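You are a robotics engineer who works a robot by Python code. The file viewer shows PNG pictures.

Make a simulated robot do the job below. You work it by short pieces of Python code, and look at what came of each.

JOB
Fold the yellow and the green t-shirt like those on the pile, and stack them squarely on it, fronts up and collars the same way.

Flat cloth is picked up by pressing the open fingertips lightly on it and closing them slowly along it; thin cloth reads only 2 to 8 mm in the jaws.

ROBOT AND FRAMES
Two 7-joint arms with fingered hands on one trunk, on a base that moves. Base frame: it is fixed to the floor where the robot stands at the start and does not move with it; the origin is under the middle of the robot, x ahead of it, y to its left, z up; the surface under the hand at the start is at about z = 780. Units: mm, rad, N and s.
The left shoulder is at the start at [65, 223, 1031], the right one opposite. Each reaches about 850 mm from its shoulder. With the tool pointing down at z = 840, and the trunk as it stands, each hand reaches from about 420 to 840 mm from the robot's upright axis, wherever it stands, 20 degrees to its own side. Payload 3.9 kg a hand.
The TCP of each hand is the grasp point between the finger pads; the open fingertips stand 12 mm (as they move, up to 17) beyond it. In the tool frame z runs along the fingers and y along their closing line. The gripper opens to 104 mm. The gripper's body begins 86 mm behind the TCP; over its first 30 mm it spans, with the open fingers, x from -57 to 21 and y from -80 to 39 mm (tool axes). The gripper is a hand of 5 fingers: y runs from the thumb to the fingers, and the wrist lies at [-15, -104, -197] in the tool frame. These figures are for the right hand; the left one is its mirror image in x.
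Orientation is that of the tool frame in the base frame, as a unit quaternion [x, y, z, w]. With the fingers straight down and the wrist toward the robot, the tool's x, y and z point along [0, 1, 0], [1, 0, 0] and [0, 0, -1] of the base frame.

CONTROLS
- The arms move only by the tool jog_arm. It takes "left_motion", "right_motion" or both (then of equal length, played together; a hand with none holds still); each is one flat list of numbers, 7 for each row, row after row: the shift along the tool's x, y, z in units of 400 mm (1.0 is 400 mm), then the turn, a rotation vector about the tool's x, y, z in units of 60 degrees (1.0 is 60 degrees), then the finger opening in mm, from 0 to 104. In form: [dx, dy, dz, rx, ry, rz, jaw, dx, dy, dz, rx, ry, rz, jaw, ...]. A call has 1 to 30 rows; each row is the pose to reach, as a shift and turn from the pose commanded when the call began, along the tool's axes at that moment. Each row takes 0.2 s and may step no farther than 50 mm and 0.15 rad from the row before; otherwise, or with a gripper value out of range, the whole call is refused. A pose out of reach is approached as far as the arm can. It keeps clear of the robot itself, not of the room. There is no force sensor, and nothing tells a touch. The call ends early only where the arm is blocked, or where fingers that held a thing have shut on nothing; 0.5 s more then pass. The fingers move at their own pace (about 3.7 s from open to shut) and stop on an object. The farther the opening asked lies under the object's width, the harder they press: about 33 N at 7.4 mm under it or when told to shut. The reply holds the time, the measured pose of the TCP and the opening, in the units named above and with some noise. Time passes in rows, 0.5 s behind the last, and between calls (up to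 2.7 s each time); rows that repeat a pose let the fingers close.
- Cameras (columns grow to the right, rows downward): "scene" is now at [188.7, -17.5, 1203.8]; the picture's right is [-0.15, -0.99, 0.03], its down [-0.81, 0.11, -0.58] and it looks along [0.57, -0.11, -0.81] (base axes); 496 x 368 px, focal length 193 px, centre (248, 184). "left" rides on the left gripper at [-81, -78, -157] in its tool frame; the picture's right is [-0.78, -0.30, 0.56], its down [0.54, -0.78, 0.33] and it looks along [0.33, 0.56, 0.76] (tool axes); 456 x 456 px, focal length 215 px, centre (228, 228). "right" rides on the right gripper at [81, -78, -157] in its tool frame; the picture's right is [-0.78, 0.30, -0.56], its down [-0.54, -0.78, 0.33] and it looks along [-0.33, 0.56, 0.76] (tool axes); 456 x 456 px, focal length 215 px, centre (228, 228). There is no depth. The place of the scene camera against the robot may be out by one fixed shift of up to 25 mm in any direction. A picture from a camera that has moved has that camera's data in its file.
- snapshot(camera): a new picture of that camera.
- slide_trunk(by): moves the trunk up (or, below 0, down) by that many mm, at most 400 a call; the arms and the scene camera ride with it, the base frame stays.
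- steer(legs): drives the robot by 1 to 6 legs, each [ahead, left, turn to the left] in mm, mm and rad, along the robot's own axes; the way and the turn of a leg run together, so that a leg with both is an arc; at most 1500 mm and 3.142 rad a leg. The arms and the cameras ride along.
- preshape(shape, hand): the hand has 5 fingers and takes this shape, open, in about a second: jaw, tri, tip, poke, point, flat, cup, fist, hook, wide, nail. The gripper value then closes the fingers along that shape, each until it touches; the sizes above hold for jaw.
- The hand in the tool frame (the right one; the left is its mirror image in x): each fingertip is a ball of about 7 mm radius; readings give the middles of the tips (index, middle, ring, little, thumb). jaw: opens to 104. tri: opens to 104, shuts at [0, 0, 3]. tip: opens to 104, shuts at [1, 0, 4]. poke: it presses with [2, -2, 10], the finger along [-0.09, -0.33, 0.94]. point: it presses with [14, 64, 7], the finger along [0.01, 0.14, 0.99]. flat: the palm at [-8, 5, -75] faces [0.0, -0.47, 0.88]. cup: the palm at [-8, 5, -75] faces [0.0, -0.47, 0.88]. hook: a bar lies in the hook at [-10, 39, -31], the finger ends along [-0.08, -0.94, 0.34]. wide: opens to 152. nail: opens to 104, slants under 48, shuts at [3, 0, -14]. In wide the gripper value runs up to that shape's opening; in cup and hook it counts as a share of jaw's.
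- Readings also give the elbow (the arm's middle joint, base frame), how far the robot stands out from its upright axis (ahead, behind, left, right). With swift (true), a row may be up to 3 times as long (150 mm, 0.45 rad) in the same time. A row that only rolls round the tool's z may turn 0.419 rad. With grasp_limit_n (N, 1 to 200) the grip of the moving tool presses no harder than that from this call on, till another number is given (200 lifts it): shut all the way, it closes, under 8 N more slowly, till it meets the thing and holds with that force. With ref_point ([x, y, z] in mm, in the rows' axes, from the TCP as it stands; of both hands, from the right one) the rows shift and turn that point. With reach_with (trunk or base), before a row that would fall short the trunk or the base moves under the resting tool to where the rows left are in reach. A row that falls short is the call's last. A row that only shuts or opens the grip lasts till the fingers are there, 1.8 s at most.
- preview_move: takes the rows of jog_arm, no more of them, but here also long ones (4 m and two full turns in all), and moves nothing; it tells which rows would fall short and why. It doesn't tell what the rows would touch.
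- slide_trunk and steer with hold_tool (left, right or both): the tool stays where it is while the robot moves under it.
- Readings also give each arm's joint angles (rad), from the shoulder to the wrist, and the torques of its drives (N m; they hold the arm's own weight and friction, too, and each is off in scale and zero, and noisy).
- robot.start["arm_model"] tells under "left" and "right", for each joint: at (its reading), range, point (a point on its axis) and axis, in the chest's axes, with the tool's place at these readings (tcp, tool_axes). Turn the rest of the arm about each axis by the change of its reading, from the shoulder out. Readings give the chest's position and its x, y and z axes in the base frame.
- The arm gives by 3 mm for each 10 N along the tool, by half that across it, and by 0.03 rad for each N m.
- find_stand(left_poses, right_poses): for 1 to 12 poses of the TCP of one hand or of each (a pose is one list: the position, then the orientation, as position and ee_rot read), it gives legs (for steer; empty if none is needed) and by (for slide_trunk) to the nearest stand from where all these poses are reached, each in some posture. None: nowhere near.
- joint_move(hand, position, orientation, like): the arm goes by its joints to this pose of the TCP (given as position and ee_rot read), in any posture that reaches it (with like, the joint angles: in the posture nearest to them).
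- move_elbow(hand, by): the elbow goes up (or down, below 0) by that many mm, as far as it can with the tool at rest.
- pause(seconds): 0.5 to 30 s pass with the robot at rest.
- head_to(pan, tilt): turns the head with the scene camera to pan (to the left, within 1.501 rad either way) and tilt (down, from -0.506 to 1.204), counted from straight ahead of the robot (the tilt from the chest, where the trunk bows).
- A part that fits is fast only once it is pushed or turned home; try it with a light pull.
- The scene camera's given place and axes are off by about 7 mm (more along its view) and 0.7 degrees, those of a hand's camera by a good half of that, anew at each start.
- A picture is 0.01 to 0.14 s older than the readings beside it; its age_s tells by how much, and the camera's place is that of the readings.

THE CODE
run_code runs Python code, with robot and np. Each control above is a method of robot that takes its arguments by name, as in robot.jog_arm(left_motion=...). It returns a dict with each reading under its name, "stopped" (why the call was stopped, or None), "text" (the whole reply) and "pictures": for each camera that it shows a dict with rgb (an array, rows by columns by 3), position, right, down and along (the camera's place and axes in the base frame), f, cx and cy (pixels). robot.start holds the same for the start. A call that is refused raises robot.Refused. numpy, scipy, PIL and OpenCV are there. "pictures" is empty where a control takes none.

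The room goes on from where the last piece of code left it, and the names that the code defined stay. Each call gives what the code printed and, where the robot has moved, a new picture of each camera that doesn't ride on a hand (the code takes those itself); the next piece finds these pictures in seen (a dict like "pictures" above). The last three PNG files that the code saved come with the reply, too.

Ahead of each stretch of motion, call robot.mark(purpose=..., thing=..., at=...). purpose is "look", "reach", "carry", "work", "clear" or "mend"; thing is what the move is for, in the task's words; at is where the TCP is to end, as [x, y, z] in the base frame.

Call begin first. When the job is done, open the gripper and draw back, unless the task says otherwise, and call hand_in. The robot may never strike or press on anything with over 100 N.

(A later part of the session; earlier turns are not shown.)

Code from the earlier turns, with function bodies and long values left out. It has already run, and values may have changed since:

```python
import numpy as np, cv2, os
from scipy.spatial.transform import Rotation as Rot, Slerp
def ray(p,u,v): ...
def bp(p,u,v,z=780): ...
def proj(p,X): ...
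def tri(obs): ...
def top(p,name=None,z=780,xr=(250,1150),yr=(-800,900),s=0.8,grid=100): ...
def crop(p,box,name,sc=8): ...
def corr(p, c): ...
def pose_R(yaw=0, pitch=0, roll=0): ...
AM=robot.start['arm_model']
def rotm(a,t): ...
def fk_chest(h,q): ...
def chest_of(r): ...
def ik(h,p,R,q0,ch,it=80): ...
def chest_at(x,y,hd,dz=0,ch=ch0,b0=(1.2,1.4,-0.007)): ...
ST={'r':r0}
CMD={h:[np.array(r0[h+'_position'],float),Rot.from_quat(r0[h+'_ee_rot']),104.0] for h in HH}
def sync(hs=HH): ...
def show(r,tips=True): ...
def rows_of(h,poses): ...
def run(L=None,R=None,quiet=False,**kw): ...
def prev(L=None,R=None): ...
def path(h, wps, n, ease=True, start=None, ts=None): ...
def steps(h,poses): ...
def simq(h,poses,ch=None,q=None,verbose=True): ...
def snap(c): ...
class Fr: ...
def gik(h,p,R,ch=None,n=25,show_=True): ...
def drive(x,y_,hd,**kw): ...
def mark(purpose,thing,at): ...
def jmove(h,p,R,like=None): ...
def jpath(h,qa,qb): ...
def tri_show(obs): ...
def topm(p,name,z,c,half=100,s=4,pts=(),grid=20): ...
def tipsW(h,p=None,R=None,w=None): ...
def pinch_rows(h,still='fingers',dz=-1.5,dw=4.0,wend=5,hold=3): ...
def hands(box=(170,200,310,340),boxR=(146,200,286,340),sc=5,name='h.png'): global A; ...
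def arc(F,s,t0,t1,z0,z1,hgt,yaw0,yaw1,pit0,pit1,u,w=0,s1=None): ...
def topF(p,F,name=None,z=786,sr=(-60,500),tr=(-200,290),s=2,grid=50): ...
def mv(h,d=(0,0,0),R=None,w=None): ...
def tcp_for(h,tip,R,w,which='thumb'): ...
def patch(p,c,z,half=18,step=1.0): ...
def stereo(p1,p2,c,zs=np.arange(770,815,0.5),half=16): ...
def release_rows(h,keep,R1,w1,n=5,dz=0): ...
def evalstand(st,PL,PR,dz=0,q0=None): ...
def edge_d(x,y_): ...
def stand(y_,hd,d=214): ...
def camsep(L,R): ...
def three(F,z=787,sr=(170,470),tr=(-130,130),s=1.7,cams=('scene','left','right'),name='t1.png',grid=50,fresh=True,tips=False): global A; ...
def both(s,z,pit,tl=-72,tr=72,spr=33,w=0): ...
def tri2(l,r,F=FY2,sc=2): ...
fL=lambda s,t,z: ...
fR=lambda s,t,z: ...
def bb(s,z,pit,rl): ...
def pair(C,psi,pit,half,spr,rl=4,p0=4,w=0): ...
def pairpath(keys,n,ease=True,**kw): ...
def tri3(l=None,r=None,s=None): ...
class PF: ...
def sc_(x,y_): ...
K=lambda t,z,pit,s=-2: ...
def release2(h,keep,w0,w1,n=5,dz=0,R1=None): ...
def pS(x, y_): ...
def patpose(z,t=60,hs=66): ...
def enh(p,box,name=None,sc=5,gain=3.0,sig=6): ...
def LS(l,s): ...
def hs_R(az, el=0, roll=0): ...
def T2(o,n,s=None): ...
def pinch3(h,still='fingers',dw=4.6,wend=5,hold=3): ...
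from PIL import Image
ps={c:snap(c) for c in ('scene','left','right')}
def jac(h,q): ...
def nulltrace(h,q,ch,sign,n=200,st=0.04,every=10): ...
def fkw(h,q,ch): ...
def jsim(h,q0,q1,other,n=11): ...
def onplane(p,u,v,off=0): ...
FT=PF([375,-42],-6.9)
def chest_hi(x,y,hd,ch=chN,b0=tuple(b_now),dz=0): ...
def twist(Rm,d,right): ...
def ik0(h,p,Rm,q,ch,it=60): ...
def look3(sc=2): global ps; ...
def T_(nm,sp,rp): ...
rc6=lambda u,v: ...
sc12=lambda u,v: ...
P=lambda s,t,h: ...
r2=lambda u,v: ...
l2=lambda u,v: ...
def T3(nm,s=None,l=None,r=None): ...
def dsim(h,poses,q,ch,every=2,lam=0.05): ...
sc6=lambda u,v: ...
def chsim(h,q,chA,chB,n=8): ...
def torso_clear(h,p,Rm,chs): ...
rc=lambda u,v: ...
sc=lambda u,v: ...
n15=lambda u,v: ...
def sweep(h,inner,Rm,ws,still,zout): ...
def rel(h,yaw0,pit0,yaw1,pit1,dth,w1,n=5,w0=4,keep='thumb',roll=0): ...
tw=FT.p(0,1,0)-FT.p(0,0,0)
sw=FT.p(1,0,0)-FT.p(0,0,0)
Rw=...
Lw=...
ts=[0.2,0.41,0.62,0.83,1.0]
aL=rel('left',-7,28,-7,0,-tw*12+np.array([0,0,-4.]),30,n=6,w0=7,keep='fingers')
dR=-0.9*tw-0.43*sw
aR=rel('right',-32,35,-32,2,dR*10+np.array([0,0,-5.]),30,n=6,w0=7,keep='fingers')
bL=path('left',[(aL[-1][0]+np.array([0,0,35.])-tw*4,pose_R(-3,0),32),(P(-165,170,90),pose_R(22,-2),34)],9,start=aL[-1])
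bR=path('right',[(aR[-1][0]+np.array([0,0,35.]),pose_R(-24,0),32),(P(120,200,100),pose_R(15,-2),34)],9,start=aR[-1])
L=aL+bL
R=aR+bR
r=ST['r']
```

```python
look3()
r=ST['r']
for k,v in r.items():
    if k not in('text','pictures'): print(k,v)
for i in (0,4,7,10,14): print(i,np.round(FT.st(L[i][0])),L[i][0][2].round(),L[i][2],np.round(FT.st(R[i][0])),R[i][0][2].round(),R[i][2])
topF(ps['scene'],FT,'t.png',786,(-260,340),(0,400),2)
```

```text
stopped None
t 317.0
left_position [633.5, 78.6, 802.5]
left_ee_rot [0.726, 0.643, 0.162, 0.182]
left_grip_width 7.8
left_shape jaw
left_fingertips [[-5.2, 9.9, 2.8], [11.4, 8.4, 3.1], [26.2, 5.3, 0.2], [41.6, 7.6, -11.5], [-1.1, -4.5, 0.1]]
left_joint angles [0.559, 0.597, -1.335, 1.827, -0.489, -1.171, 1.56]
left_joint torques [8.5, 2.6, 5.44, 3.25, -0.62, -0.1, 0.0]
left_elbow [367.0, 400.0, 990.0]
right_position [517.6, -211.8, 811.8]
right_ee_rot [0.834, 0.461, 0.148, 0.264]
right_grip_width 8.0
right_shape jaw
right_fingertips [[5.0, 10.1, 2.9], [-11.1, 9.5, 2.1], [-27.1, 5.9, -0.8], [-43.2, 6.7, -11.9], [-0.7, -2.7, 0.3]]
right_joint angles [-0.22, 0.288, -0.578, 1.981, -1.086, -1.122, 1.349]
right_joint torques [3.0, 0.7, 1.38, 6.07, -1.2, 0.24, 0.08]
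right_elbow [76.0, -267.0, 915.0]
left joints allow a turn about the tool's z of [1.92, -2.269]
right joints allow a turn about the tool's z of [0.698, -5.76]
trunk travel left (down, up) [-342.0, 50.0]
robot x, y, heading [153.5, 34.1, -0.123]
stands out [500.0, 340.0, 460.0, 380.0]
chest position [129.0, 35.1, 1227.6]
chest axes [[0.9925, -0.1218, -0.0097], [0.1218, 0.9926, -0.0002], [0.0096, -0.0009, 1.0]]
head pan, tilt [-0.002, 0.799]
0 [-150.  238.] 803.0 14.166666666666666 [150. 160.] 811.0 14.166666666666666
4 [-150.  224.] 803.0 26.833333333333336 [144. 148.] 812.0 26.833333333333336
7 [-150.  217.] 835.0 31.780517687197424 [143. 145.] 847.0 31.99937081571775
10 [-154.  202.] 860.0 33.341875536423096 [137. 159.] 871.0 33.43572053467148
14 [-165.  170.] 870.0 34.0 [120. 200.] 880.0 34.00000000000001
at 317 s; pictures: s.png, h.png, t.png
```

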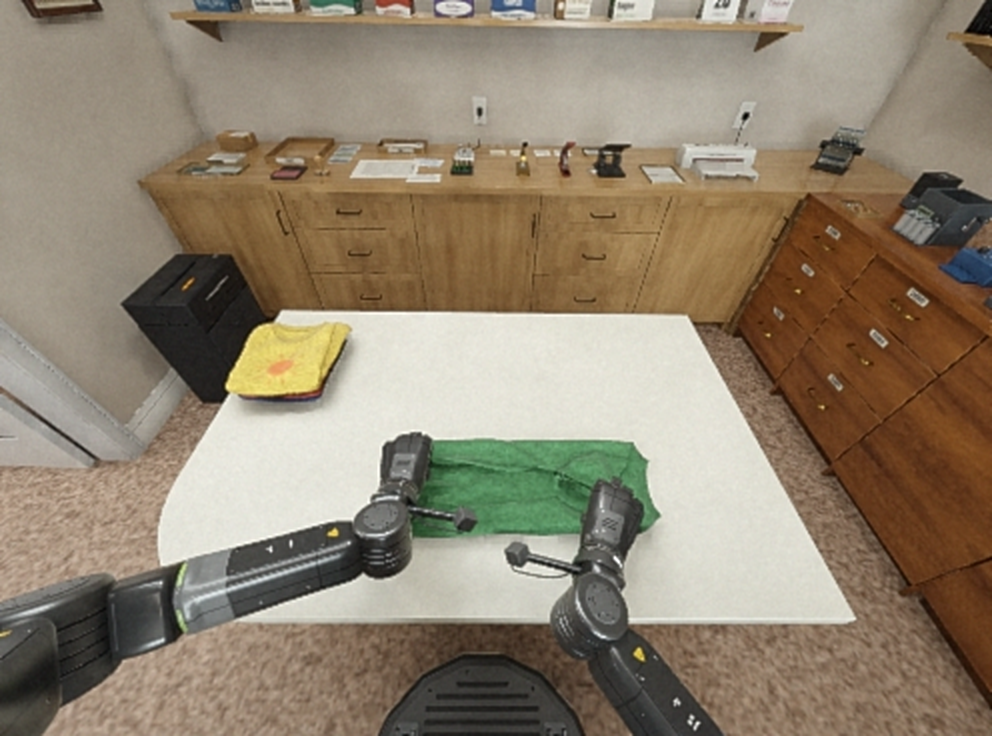

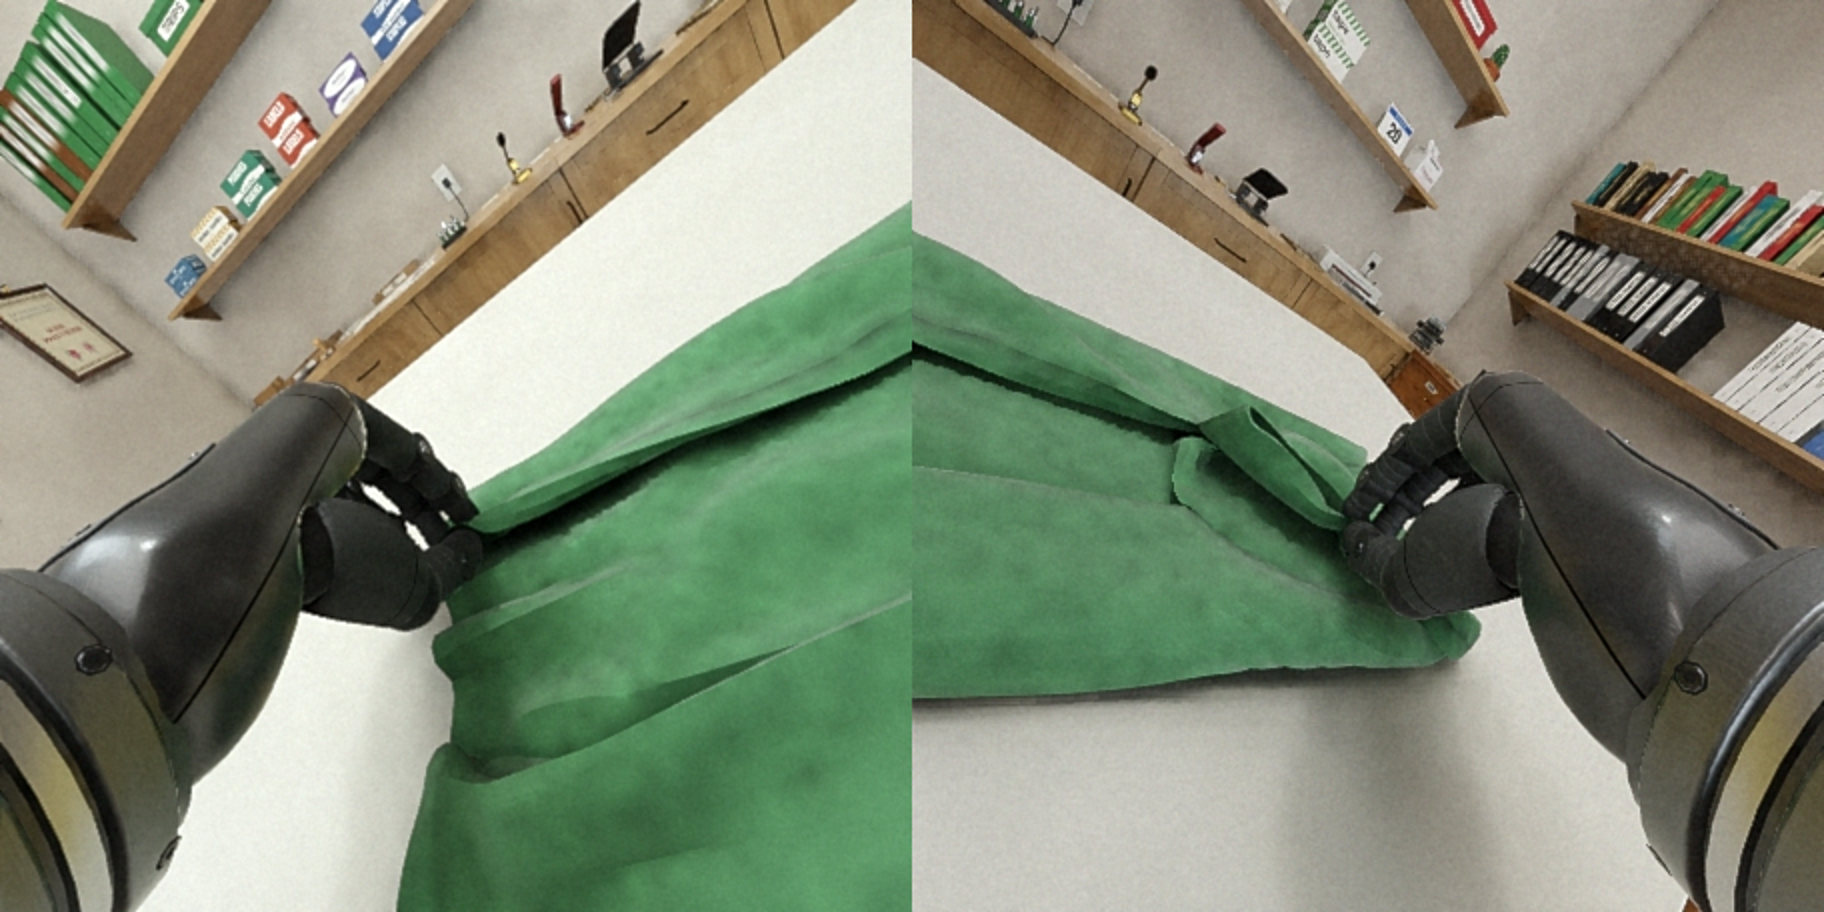

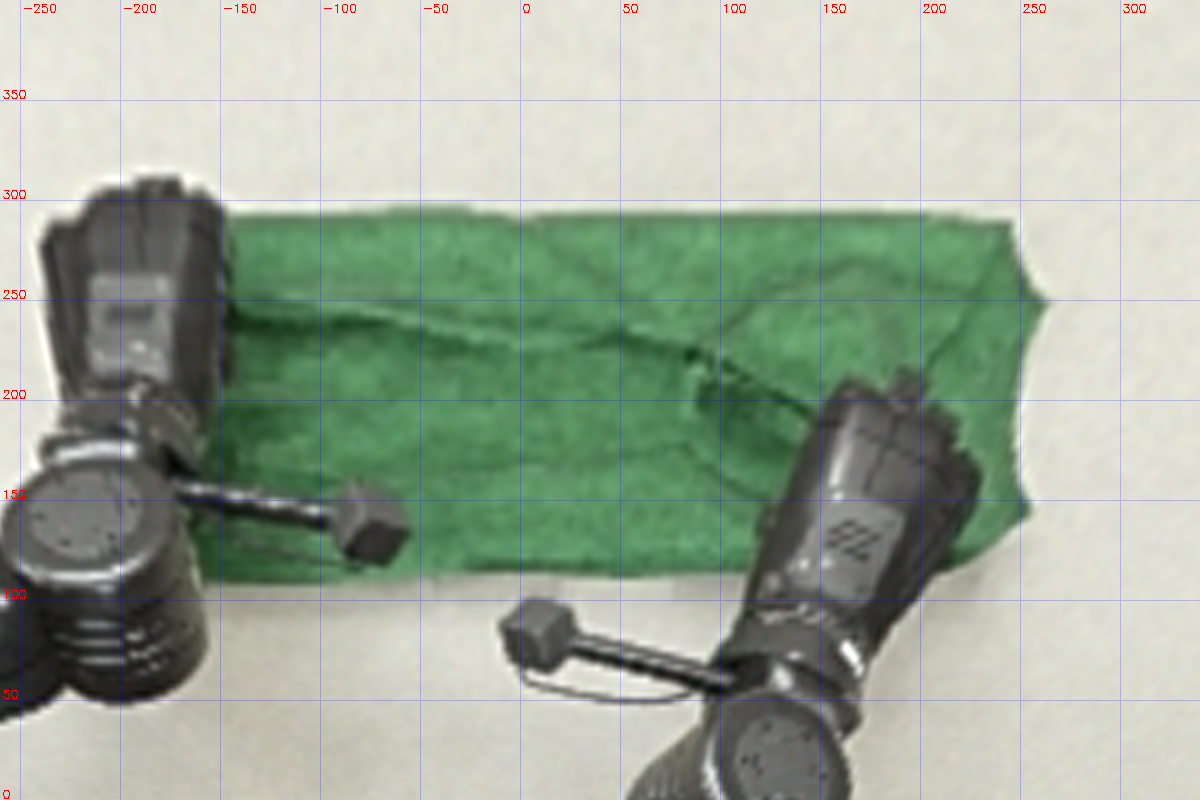

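```python
r=ST['r']; chN=chest_of(r); b_now=r['robot x, y, heading']
print([np.round(AM[h]['range'],2).tolist() for h in ('left','right')])
qL0=r['left_joint angles']; qR0=r['right_joint angles']
def ev(st,poses,dz=0,q0=None):
    ch=chest_hi(*st,ch=chN,b0=b_now,dz=dz); o=[]
    for h,q in (('left',qL0),('right',qR0)):
        PP=path(h,poses[h],14,ease=False)
        q=np.array(q,float)
        for p,Rm,w in PP: q,e,er,m,el=ik(h,p,Rm,q,ch,25)
        o.append('%s e%d m%.2f %s el%s'%(h[0],e+er*200,m,np.round(q,2),np.round(el)))
    print(np.round(st,2),dz,'\n  '+'\n  '.join(o))
GL=(P(-163,135,15),pose_R(52,-4,-5),34); GR=(P(-163,265,15),pose_R(114,-4,5),34)
print(GL[0],GR[0],camsep(GL,GR))
for y_ in (34,-40,-100):
  for hd in (0.2,0.46,0.7):
    ev(stand(y_,hd,216),{'left':[GL],'right':[GR]})
```

```text
[[[-1.15, 2.97], [-0.4, 2.57], [-2.57, 2.57], [0.03, 2.51], [-2.86, 2.86], [-2.01, 2.01], [-3.0, 3.0]], [[-1.15, 2.97], [-0.4, 2.57], [-2.57, 2.57], [0.03, 2.51], [-2.86, 2.86], [-2.01, 2.01], [-3.0, 3.0]]]
[528.605 103.601 795.   ] [657.663  87.983 795.   ] 84.0
[166.66  34.     0.2 ] 0 
  l e0 m0.24 [ 0.12 -0.16 -0.74  1.74 -0.61 -1.73  1.32] el[198. 200. 910.]
  r e0 m0.63 [ 1.02  0.23 -1.21  0.89  1.61 -1.27 -1.29] el[ 508. -184. 1062.]
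[166.66  34.     0.46] 0 
  l e0 m0.22 [ 0.3  -0.18 -1.01  1.58 -0.42 -1.73  1.41] el[204. 217. 924.]
  r e0 m0.85 [ 0.9   0.64 -1.16  1.26  1.64 -1.16 -1.11] el[ 555. -225. 1062.]
[166.66  34.     0.7 ] 0 
  l e0 m0.15 [ 0.44 -0.25 -1.26  1.44 -0.23 -1.68  1.48] el[203. 224. 946.]
  r e0 m1.00 [ 0.73  0.98 -1.09  1.51  1.7  -1.   -1.02] el[ 596. -241. 1087.]
[157.72 -40.     0.2 ] 0 
  l e0 m0.32 [ 0.11 -0.05 -0.59  1.84 -0.52 -1.68  1.2 ] el[181. 163. 904.]
  r e0 m0.33 [ 1.09 -0.07 -1.15  0.46  1.56 -1.28 -1.42] el[ 493. -158. 1082.]
[157.72 -40.     0.46] 0 
  l e0 m0.32 [ 0.34 -0.04 -0.92  1.66 -0.31 -1.69  1.33] el[189. 192. 922.]
  r e0 m0.80 [ 0.95  0.4  -1.12  1.02  1.56 -1.2  -1.11] el[ 548. -222. 1054.]
[157.72 -40.     0.7 ] 0 
  l e0 m0.30 [ 0.55 -0.1  -1.22  1.5  -0.08 -1.63  1.45] el[192. 209. 954.]
  r e0 m0.93 [ 0.81  0.76 -1.06  1.33  1.6  -1.08 -0.97] el[ 593. -247. 1062.]
[ 150.47 -100.      0.2 ] 0 
  l e0 m0.35 [ 0.14  0.09 -0.52  1.87 -0.37 -1.66  1.18] el[176. 151. 906.]
  r e30 m0.19 [ 1.11 -0.21 -1.13  0.34  1.52 -1.23 -1.41] el[ 472. -177. 1092.]
[ 150.47 -100.      0.46] 0 
  l e0 m0.37 [ 0.41  0.1  -0.89  1.68 -0.16 -1.64  1.32] el[182. 183. 931.]
  r e0 m0.58 [ 1.02  0.18 -1.07  0.72  1.5  -1.22 -1.2 ] el[ 532. -207. 1063.]
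[ 150.47 -100.      0.7 ] 0 
  l e0 m0.41 [ 0.64  0.   -1.2   1.5   0.03 -1.56  1.42] el[181. 192. 966.]
  r e0 m0.86 [ 0.86  0.57 -0.99  1.12  1.51 -1.15 -0.98] el[ 580. -243. 1048.]
at 317 s; pictures: none, as the robot has not moved
```

```python
L5=L[:5]
st0=L5[-1]
L2=L5+path('left',[(P(-150,215,58),pose_R(0,15),32),(P(-160,180,88),pose_R(18,3),34)],10,start=st0,ts=[0.35,1])
print(steps('left',L2),steps('right',R))
dsim('left',L2,qL0,chN,3); dsim('right',R,qR0,chN,3)
print([camsep(a,b) for a,b in zip(L2,R)])
mark('clear','green t-shirt',L2[-1][0])
run(L2,R); look3()
topF(ps['scene'],FT,'t.png',786,(-260,340),(0,400),2)
```

```text
(np.float64(10.703530627482154), 0.08144869842640215) (np.float64(17.532574473558725), 0.11377047596795671)
left 2 [ 0.65  0.6  -1.3   1.87 -0.1  -1.23  1.38] 0.0 [ 385.  399. 1005.]
left 5 [ 0.69  0.59 -1.27  1.89  0.07 -1.31  1.32] 0.0 [ 395.  396. 1012.]
left 8 [ 0.65  0.57 -1.28  1.99 -0.12 -1.48  1.43] 0.0 [ 388.  391. 1002.]
left 11 [ 0.64  0.52 -1.22  2.05 -0.08 -1.7   1.47] 0.0 [390. 375. 994.]
left 14 [ 0.64  0.47 -1.11  2.05  0.07 -1.87  1.49] 0.0 [393. 362. 990.]
right 2 [-0.16  0.26 -0.5   2.1  -0.66 -1.29  1.03] 0.0 [  96. -262.  910.]
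right 5 [-0.05  0.23 -0.4   2.12 -0.33 -1.53  0.83] 0.0 [ 131. -256.  906.]
right 8 [ 0.03  0.31 -0.35  2.23 -0.06 -1.61  0.62] 0.0 [ 153. -286.  914.]
right 11 [ 0.15  0.4  -0.32  2.18  0.26 -1.56  0.37] 0.0 [ 186. -319.  929.]
right 14 [ 0.28  0.43 -0.35  2.05  0.47 -1.5   0.16] 0.0 [ 221. -332.  943.]
[np.float64(94.0), np.float64(96.0), np.float64(99.0), np.float64(103.0), np.float64(106.0), np.float64(104.0), np.float64(106.0), np.float64(111.0), np.float64(113.0), np.float64(116.0), np.float64(118.0), np.float64(119.0), np.float64(122.0), np.float64(125.0), np.float64(128.0)]
left  p=[572.1  95.8 869.2] d=[-0.8  0.6  1.2] dR=[ 0.001 -0.002 -0.   ] w=32.8
   tips(tool) i,m,t [[-6.8, 24.0, 3.7], [11.2, 24.1, 4.1], [0.5, -25.0, 3.4]]  low z [859.8 859.4 863.7 875.9 857.4]  q [0.644, 0.482, -1.126, 2.07, 0.075, -1.874, 1.504]  tau [8.82, 2.38, 4.66, 3.28, -0.41, 0.05, -0.05]
right p=[ 558.5 -185.5  880.8] d=[-0.6 -0.3  0.8] dR=[-0.004 -0.001 -0.001] w=32.3
   tips(tool) i,m,t [[5.6, 24.1, 3.5], [-10.9, 23.9, 4.4], [0.2, -24.6, 2.7]]  low z [869.4 868.6 872.8 885.1 872. ]  q [0.272, 0.433, -0.349, 2.065, 0.461, -1.503, 0.166]  tau [9.01, 3.14, 4.01, 5.14, -0.28, 0.72, 0.09]
t 320.7 base [153.5, 34.1, -0.123] chest [130.0, 34.4, 1227.9]
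at 321 s; pictures: scene, s.png, h.png, t.png
```

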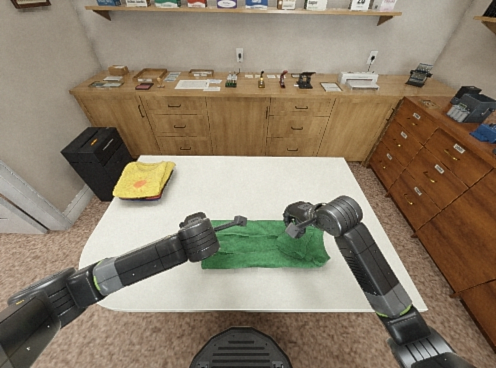

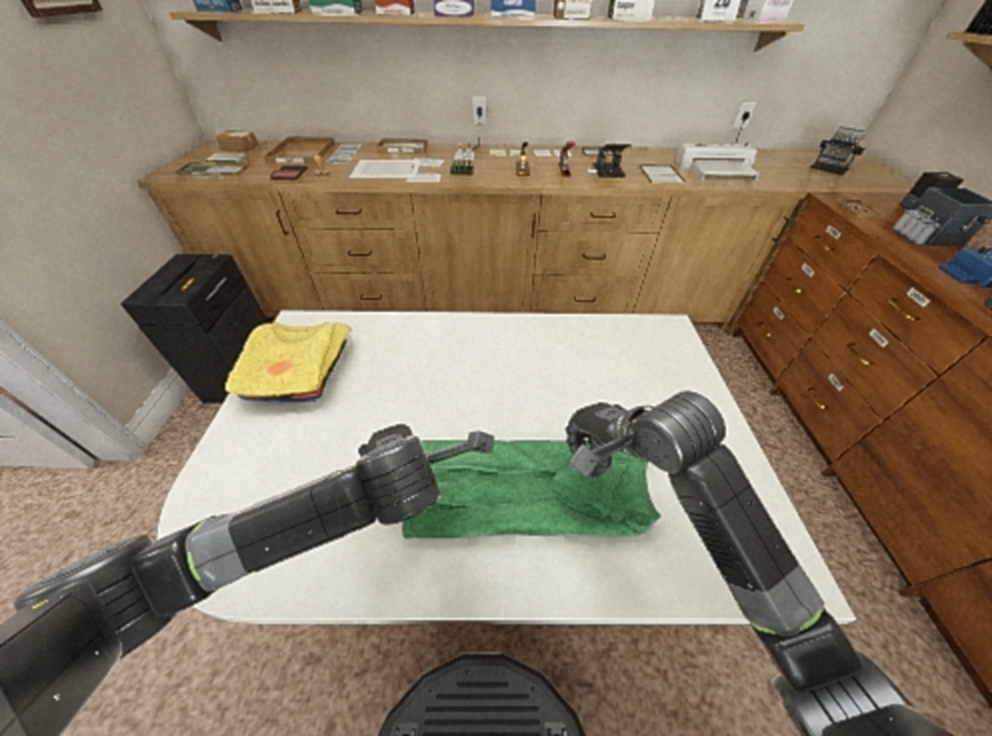

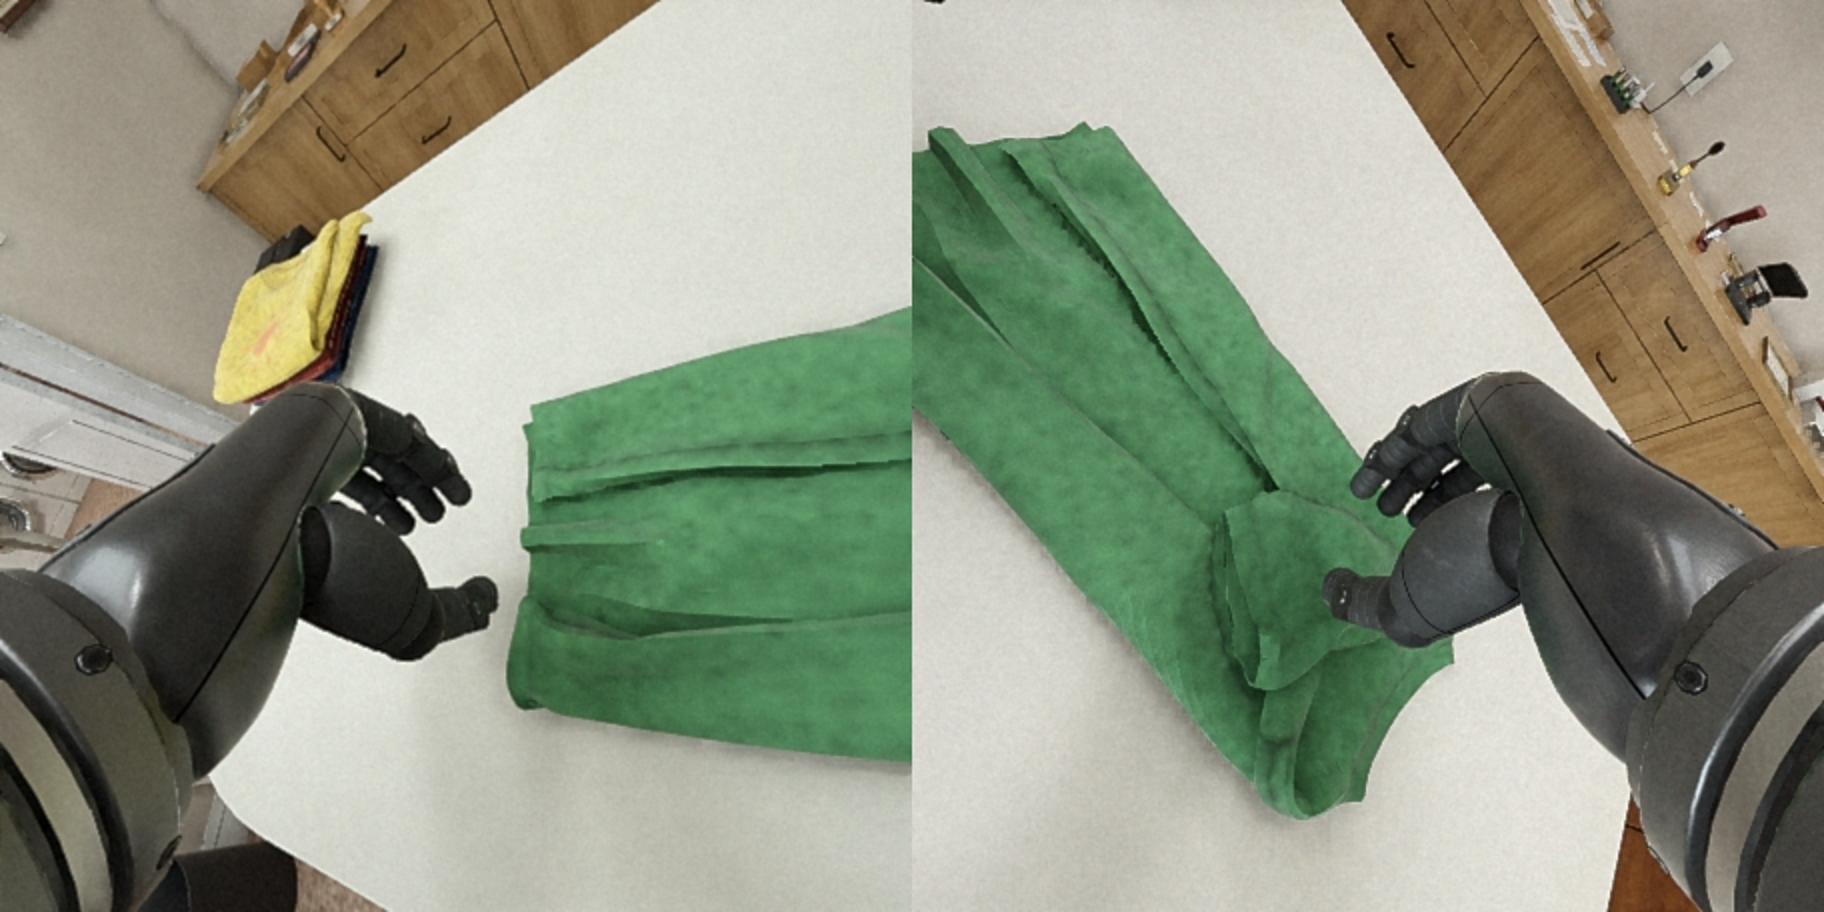

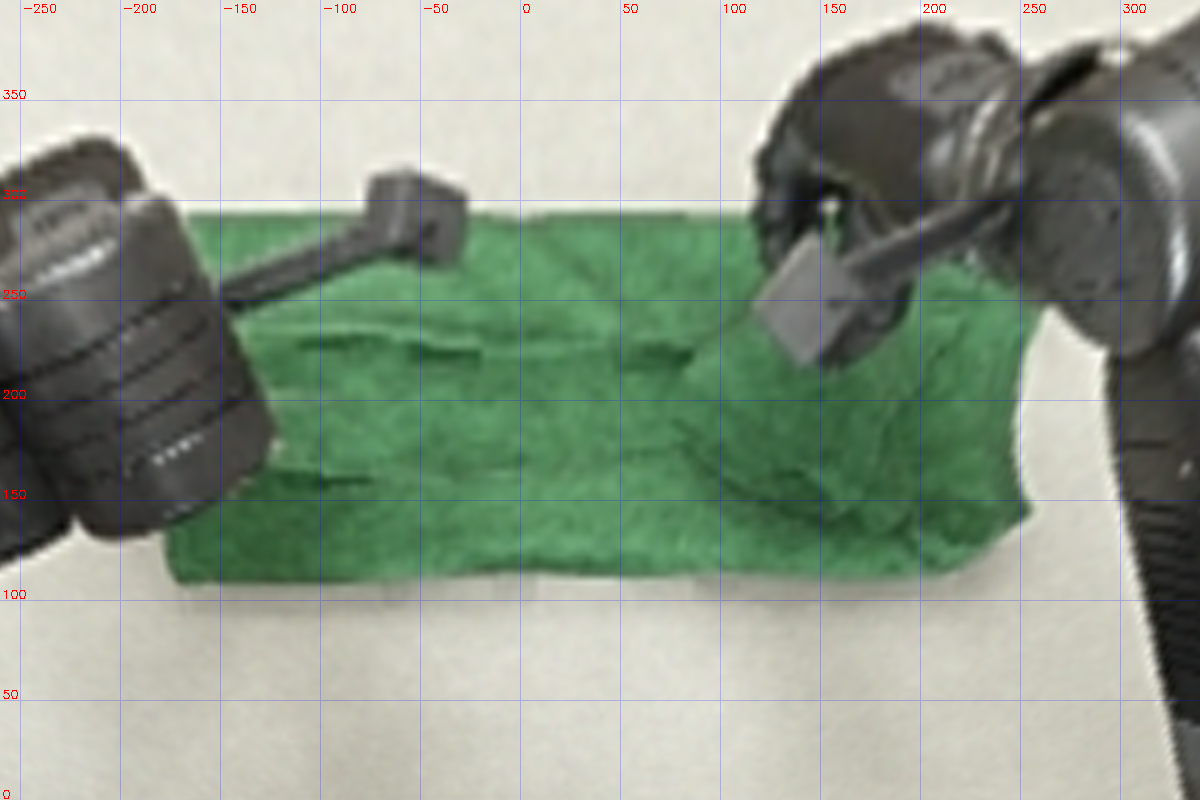

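```python
a=topF(ps['left'],FT,None,786,(-230,-30),(70,330),3,25)
b=topF(ps['right'],FT,None,786,(-230,-30),(70,330),3,25)
Image.fromarray(np.hstack([a,b])).save('t.png')
topF(ps['right'],FT,'t2.png',786,(0,300),(70,330),3,25)
T3('far hem top',l=l2(532,404),r=r2(1110,127))
T3('far hem low',l=l2(524,424),r=r2(1085,122))
T3('wrinkle',l=l2(521,540),r=r2(930,130))
T3('far flap corner',l=l2(533,502),r=r2(1001,149))
ps_str=dict(ps)
```

```text
far hem top s,t [-163.  286.] h 17 [[-0.0, -0.9], [-0.9, 0.3]]
far hem low s,t [-170.  274.] h 15 [[-0.0, -1.2], [-1.3, 0.3]]
wrinkle s,t [-168.  194.] h 17 [[0.1, -0.5], [-0.8, -0.1]]
far flap corner s,t [-168.  223.] h 3 [[0.2, -1.5], [-2.1, 0.0]]
at 321 s; pictures: t.png, t2.png
```

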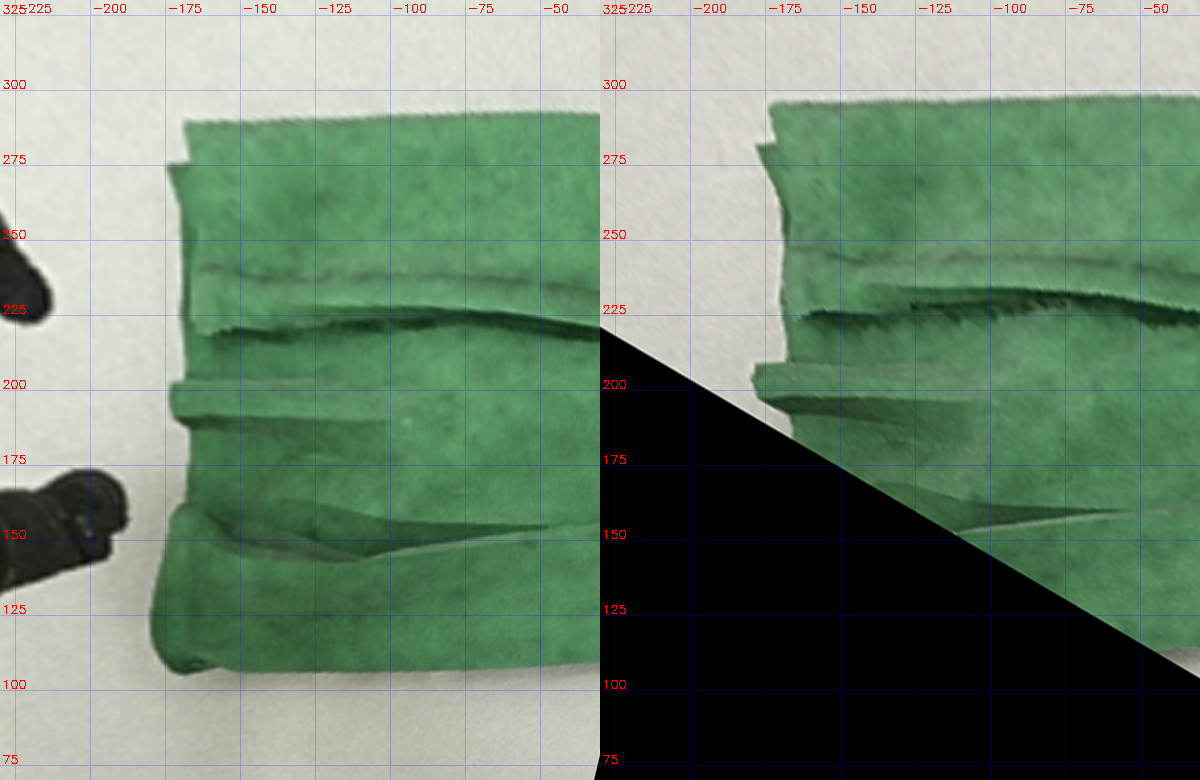

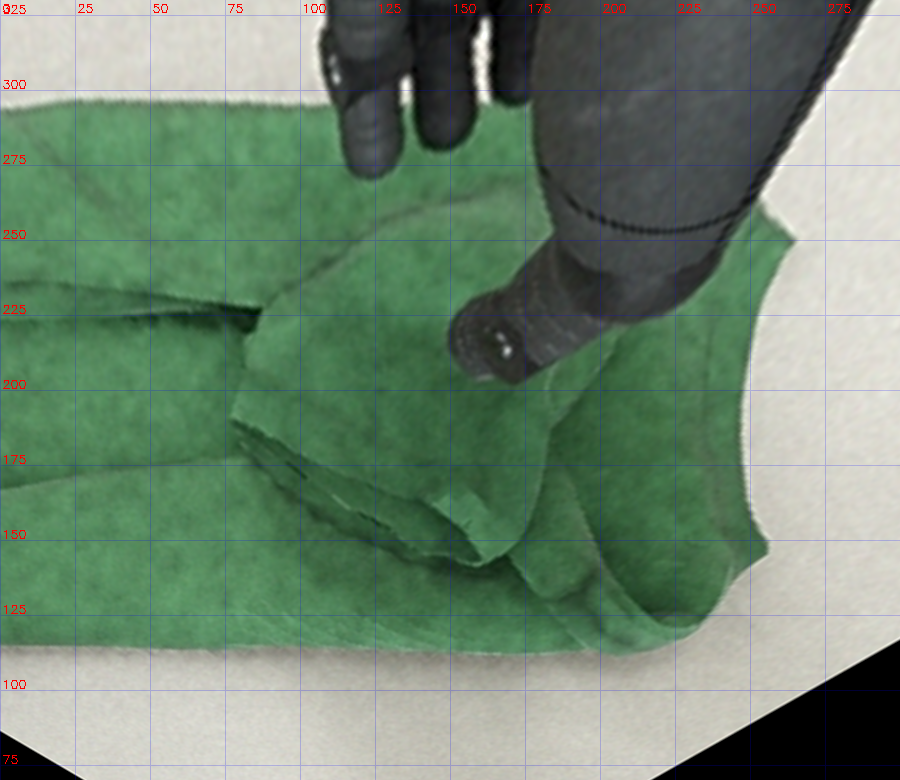

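```python
r=ST['r']; chN=chest_of(r); b_now=r['robot x, y, heading']
qL0=r['left_joint angles']; qR0=r['right_joint angles']
def ride(pose,b0,b1):
    Rz=Rot.from_euler('z',b1[2]-b0[2]); p=Rz.apply(pose[0]-np.array([b0[0],b0[1],0]))+np.array([b1[0],b1[1],0]); return (p,Rz*pose[1],pose[2])
st1=stand(-90,0.45,216); print(st1,FT.st(np.array([st1[0],st1[1],0])))
ch1=chest_hi(*st1,ch=chN,b0=b_now)
sL=ride(CMD['left'],b_now,st1); sR=ride(CMD['right'],b_now,st1)
print(FT.st(sL[0]),FT.st(sR[0]))
yL,yR=83.1-30,83.1+30
RL=pose_R(yL,-7,-5); RR=pose_R(yR,-7,5)
ws=(36,32,28,24,20,16,12,8,4,0,0,0)
SL=sweep('left',P(-140,133,0),RL,ws,'thumb',787); SR=sweep('right',P(-140,265,0),RR,ws,'thumb',787)
for S,h in ((SL,'left'),(SR,'right')):
    for i in (0,-1): print(h,np.round(FT.st(S[i][0])),S[i][0][2].round(1),[np.round(FT.st(x)).tolist()+[round(x[2],1)] for x in tipsW(h,*S[i])])
print(camsep(SL[0],SR[0]),camsep(SL[-1],SR[-1]))
preL=(SL[0][0]+[0,0,40],RL,36); preR=(SR[0][0]+[0,0,40],RR,36)
A=path('left',[preL],16,start=sL); B=path('right',[(P(-90,275,85),pose_R(95,-5,3),36),preR],16,start=sR)
print([int(camsep(a,b)) for a,b in zip(A,B)])
qa=dsim('left',A+SL,qL0,ch1,4); qb=dsim('right',B+SR,qR0,ch1,4)
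```

```text
(151.67673716012087, -90, 0.45) [  74.5 -215.9]
[-240.6   67.6] [-16.2 236.2]
left [-163.  146.] 794.2 [[-181.0, 164.0, np.float64(787.7)], [-189.0, 149.0, np.float64(786.3)], [-140.0, 133.0, np.float64(794.4)]]
left [-148.  137.] 792.1 [[-151.0, 146.0, np.float64(787.9)], [-159.0, 131.0, np.float64(786.4)], [-141.0, 134.0, np.float64(790.2)]]
right [-163.  252.] 794.2 [[-181.0, 234.0, np.float64(787.7)], [-189.0, 249.0, np.float64(786.3)], [-140.0, 265.0, np.float64(794.4)]]
right [-148.  261.] 792.1 [[-151.0, 252.0, np.float64(787.9)], [-159.0, 267.0, np.float64(786.4)], [-141.0, 264.0, np.float64(790.2)]]
48.0 65.0
[131, 134, 136, 137, 137, 135, 131, 126, 120, 112, 104, 92, 77, 63, 53, 48]
left 3 [ 0.65  0.42 -1.12  1.99  0.09 -1.86  1.51] 0.0 [190. 303. 987.]
left 7 [ 0.66  0.33 -1.11  1.9   0.11 -1.83  1.53] 0.0 [208. 281. 981.]
left 11 [ 0.66  0.24 -1.1   1.79  0.13 -1.8   1.55] 0.0 [225. 259. 978.]
left 15 [ 0.67  0.19 -1.09  1.72  0.15 -1.77  1.56] 0.0 [236. 244. 977.]
left 19 [ 0.62  0.18 -1.13  1.64  0.1  -1.67  1.59] 0.0 [224. 238. 966.]
left 23 [ 0.61  0.18 -1.14  1.65  0.09 -1.68  1.6 ] 0.0 [223. 235. 964.]
left 27 [ 0.61  0.18 -1.15  1.66  0.09 -1.69  1.6 ] 0.0 [222. 234. 963.]
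right 3 [ 0.38  0.47 -0.35  1.9   0.69 -1.44 -0.09] 0.0 [ 436. -360.  960.]
right 7 [ 0.55  0.44 -0.44  1.63  0.92 -1.44 -0.45] 0.0 [ 474. -329.  981.]
right 11 [ 0.73  0.32 -0.55  1.32  1.04 -1.49 -0.79] 0.0 [ 502. -273. 1004.]
right 15 [ 0.87  0.13 -0.66  0.98  1.06 -1.48 -1.04] 0.0 [ 509. -201. 1028.]
right 19 [ 0.85  0.11 -0.66  0.87  1.05 -1.4  -1.13] 0.0 [ 502. -198. 1021.]
right 23 [ 0.84  0.13 -0.66  0.88  1.06 -1.41 -1.14] 0.0 [ 503. -204. 1020.]
right 27 [ 0.84  0.13 -0.66  0.88  1.06 -1.41 -1.14] 0.0 [ 503. -205. 1020.]
at 321 s; pictures: none, as the robot has not moved
```

```python
spr=32; rl=7
yL,yR=83.1-spr,83.1+spr
RL=pose_R(yL,-7,-rl); RR=pose_R(yR,-7,rl)
SL=sweep('left',P(-141,129,0),RL,ws,'thumb',787.3); SR=sweep('right',P(-140,268,0),RR,ws,'thumb',787.3)
for S,h in ((SL,'left'),(SR,'right')):
    for i in (0,-1): print(h,np.round(FT.st(S[i][0])),S[i][0][2].round(1),[np.round(FT.st(x)).tolist()+[float(round(x[2],1))] for x in tipsW(h,*S[i])])
print(camsep(SL[0],SR[0]),camsep(SL[-1],SR[-1]))
def hp(s,h,pit=0,t=199,half=65): return pair(P(s,t,h),83.1,pit,half=half,spr=spr,rl=rl,p0=-7)
print([np.round(x[0]-S[-1][0],1) for x,S in zip(hp(-149,12),(SL,SR))])
for yb,hd in ((-290,0.45),(-350,0.45),(-370,0.55),(-390,0.6)):
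    st2=stand(yb,hd,216); ch2=chest_hi(*st2,ch=chN,b0=b_now); print(np.round(st2,2),FT.st(np.array([st2[0],st2[1],0])).round())
    for nm,pp in (('end',hp(205,38,0)),('end15',hp(205,38,15)),('carry',hp(50,17,0))):
        o=[]
        for h,q,pz in (('left',qa,pp[0]),('right',qb,pp[1])):
            q2,e,er,m,el=ik(h,pz[0],pz[1],q,ch2); o.append('%s e%d m%.2f %s el%s tc%s'%(h[0],e+200*er,m,np.round(q2,2),np.round(ch2[1].T@(el-ch2[0])),torso_clear(h,pz[0],pz[1],ch2)[1]))
        print('  ',nm,'\n      '.join(o))
```

```text
left [-163.  143.] 794.6 [[-181.0, 161.0, 788.3], [-189.0, 146.0, 786.3], [-141.0, 129.0, 794.8]]
left [-149.  134.] 792.5 [[-151.0, 143.0, 788.5], [-160.0, 128.0, 786.4], [-142.0, 130.0, 790.5]]
right [-162.  254.] 794.6 [[-180.0, 236.0, 788.3], [-188.0, 250.0, 786.3], [-140.0, 268.0, 794.8]]
right [-148.  263.] 792.5 [[-150.0, 254.0, 788.5], [-159.0, 269.0, 786.4], [-141.0, 268.0, 790.5]]
69.0 87.0
[array([ 0.4, -0.1, -0.5]), array([ 0.7,  0.8, -0.5])]
[ 127.51 -290.      0.45] [ 276. -216.]
   end l e0 m0.18 [ 0.39 -0.19 -1.13  1.61 -0.27 -1.83  1.54] el[ 166.  145. -291.] tc[270.0, -126.0, -202.0]
      r e0 m0.72 [ 0.87  0.71 -1.08  1.38  1.58 -1.28 -1.05] el[ 242. -423. -160.] tc[505.0, -277.0, -200.0]
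   end15 l e0 m0.04 [ 0.19 -0.36 -1.06  1.47 -0.78 -1.78  1.33] el[ 106.   92. -293.] tc[242.0, -169.0, -222.0]
      r e0 m0.78 [ 0.62  0.74 -0.76  1.43  1.62 -1.23 -1.27] el[ 197. -432. -196.] tc[478.0, -321.0, -219.0]
   carry l e0 m0.35 [ 0.61  0.23 -1.16  1.71  0.11 -1.65  1.61] el[ 231.  279. -260.] tc[354.0, 5.0, -222.0]
      r e0 m0.60 [ 1.01  0.2  -1.06  0.77  1.46 -1.28 -1.15] el[ 318. -270. -163.] tc[589.0, -147.0, -220.0]
[ 120.26 -350.      0.45] [ 336. -216.]
   end l e0 m0.19 [ 0.51 -0.01 -1.15  1.7  -0.08 -1.82  1.6 ] el[ 206.  201. -281.] tc[302.0, -75.0, -202.0]
      r e0 m0.72 [ 0.94  0.54 -1.1   1.23  1.54 -1.29 -1.03] el[ 277. -377. -163.] tc[538.0, -227.0, -199.0]
   end15 l e0 m0.14 [ 0.2  -0.26 -0.95  1.59 -0.74 -1.73  1.22] el[ 111.  123. -304.] tc[275.0, -118.0, -221.0]
      r e0 m0.79 [ 0.72  0.59 -0.83  1.32  1.56 -1.22 -1.23] el[ 234. -393. -200.] tc[510.0, -270.0, -219.0]
   carry l e0 m0.46 [ 0.68  0.36 -1.15  1.7   0.23 -1.55  1.59] el[ 242.  321. -238.] tc[386.0, 55.0, -222.0]
      r e5 m0.11 [ 1.16 -0.15 -0.78  0.15  1.23 -1.26 -1.42] el[ 338. -160. -115.] tc[622.0, -96.0, -219.0]
[ 117.84 -370.      0.55] [ 356. -216.]
   end l e0 m0.25 [ 0.68  0.01 -1.32  1.65  0.12 -1.75  1.69] el[ 248.  207. -252.] tc[306.0, -86.0, -202.0]
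      r e0 m0.74 [ 0.89  0.63 -1.05  1.29  1.53 -1.27 -0.97] el[ 258. -400. -165.] tc[525.0, -261.0, -199.0]
   end15 l e0 m0.16 [ 0.26 -0.24 -1.02  1.56 -0.65 -1.71  1.22] el[ 130.  128. -300.] tc[274.0, -127.0, -221.0]
      r e0 m0.82 [ 0.65  0.66 -0.75  1.38  1.54 -1.19 -1.18] el[ 212. -412. -203.] tc[493.0, -301.0, -219.0]
   carry l e0 m0.53 [ 0.75  0.3  -1.2   1.61  0.27 -1.48  1.53] el[ 260.  303. -228.] tc[402.0, 35.0, -222.0]
      r e0 m0.25 [ 1.12 -0.03 -0.85  0.28  1.32 -1.26 -1.32] el[ 338. -198. -130.] tc[622.0, -139.0, -219.0]
[ 115.42 -390.      0.6 ] [ 377. -216.]
   end l e0 m0.30 [ 0.74  0.02 -1.37  1.63  0.19 -1.7   1.7 ] el[ 263.  211. -238.] tc[314.0, -85.0, -202.0]
      r e0 m0.75 [ 0.87  0.64 -1.02  1.29  1.52 -1.26 -0.95] el[ 254. -404. -167.] tc[525.0, -270.0, -199.0]
   end15 l e0 m0.19 [ 0.31 -0.22 -1.04  1.55 -0.58 -1.7   1.22] el[ 145.  136. -298.] tc[280.0, -124.0, -221.0]
      r e0 m0.83 [ 0.63  0.67 -0.72  1.39  1.52 -1.18 -1.15] el[ 207. -415. -205.] tc[491.0, -309.0, -219.0]
   carry l e0 m0.58 [ 0.78  0.28 -1.22  1.55  0.31 -1.43  1.48] el[ 269.  296. -222.] tc[417.0, 31.0, -222.0]
      r e1 m0.09 [ 1.17 -0.06 -0.91  0.13  1.42 -1.22 -1.38] el[ 344. -187. -113.] tc[627.0, -154.0, -219.0]
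at 321 s; pictures: none, as the robot has not moved
```

```python
st1=stand(-88,0.5,216)
preL=(SL[0][0]+[0,0,38],RL,36); preR=(SR[0][0]+[0,0,38],RR,36)
mark('reach','green t-shirt hem',SL[0][0])
drive(*st1)
r=ST['r']; print(FT.st(CMD['left'][0]),FT.st(CMD['right'][0]))
A=path('left',[(P(-185,125,72),pose_R(51,-4,-5),36),preL],16); B=path('right',[(P(-105,265,82),pose_R(97,-5,5),36),preR],16)
print([int(camsep(a,b)) for a,b in zip(A,B)],steps('left',A),steps('right',B))
ch=chest_of(r)
dsim('left',A,r['left_joint angles'],ch,4); dsim('right',B,r['right_joint angles'],ch,4)
prev(A,B)
```

```text
left  p=[456.2 204.4 868.3] d=[0. 0. 0.] dR=[0. 0. 0.] w=32.8
right p=[608.5 -32.3 880.9] d=[0. 0. 0.] dR=[0. 0. 0.] w=32.3
t 322.9 base [156.2, -90.8, 0.496] chest [132.0, -102.6, 1227.9]
[-254.4   51. ] [-37.7 230.6]
[130, 131, 132, 132, 131, 128, 123, 118, 111, 105, 98, 90, 81, 75, 71, 69] (np.float64(10.396043722230315), 0.017259980997645932) (np.float64(14.473867390646895), 0.08783668557615712)
left 3 [ 0.67  0.41 -1.13  2.    0.09 -1.85  1.5 ] 0.0 [176. 304. 989.]
left 7 [ 0.68  0.31 -1.12  1.9   0.12 -1.82  1.5 ] 0.0 [198. 282. 984.]
left 11 [ 0.68  0.23 -1.12  1.8   0.14 -1.77  1.51] 0.0 [215. 261. 980.]
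left 15 [ 0.67  0.18 -1.11  1.72  0.15 -1.71  1.53] 0.0 [220. 246. 975.]
right 3 [ 0.37  0.47 -0.34  1.91  0.7  -1.44 -0.08] 0.0 [ 446. -348.  959.]
right 7 [ 0.54  0.44 -0.42  1.64  0.94 -1.45 -0.44] 0.0 [ 483. -316.  979.]
right 11 [ 0.72  0.33 -0.53  1.32  1.07 -1.51 -0.79] 0.0 [ 509. -261. 1003.]
right 15 [ 0.87  0.17 -0.63  0.97  1.09 -1.51 -1.06] 0.0 [ 518. -196. 1028.]
every row is in reach
left fingertips at the last pose, as now bent (base frame): [[555.0, 116.0, 827.0], [542.0, 127.0, 825.0], [529.0, 137.0, 827.0], [518.0, 151.0, 836.0], [520.0, 82.0, 833.0]]
right fingertips at the last pose, as now bent (base frame): [[631.0, 106.0, 826.0], [646.0, 113.0, 824.0], [661.0, 122.0, 826.0], [675.0, 131.0, 836.0], [657.0, 65.0, 833.0]]
at 323 s; pictures: scene
```

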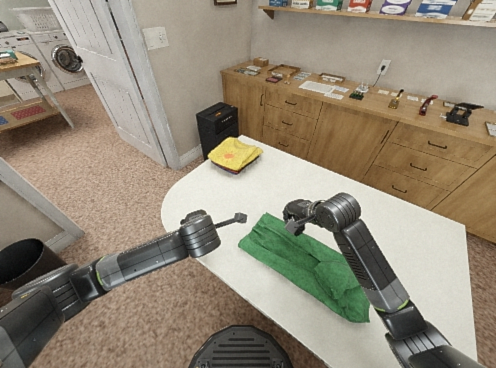

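```python
look3()
T3('x',s=(0,0),l=(0,0)) if False else None
ps_a=dict(ps)
a=topF(ps['left'],FT,None,786,(-230,-30),(70,330),3,25)
b=topF(ps['right'],FT,None,786,(-230,-30),(70,330),3,25)
Image.fromarray(np.hstack([a,b])).save('t.png')
```

```text
at 323 s; pictures: s.png, h.png, t.png
```

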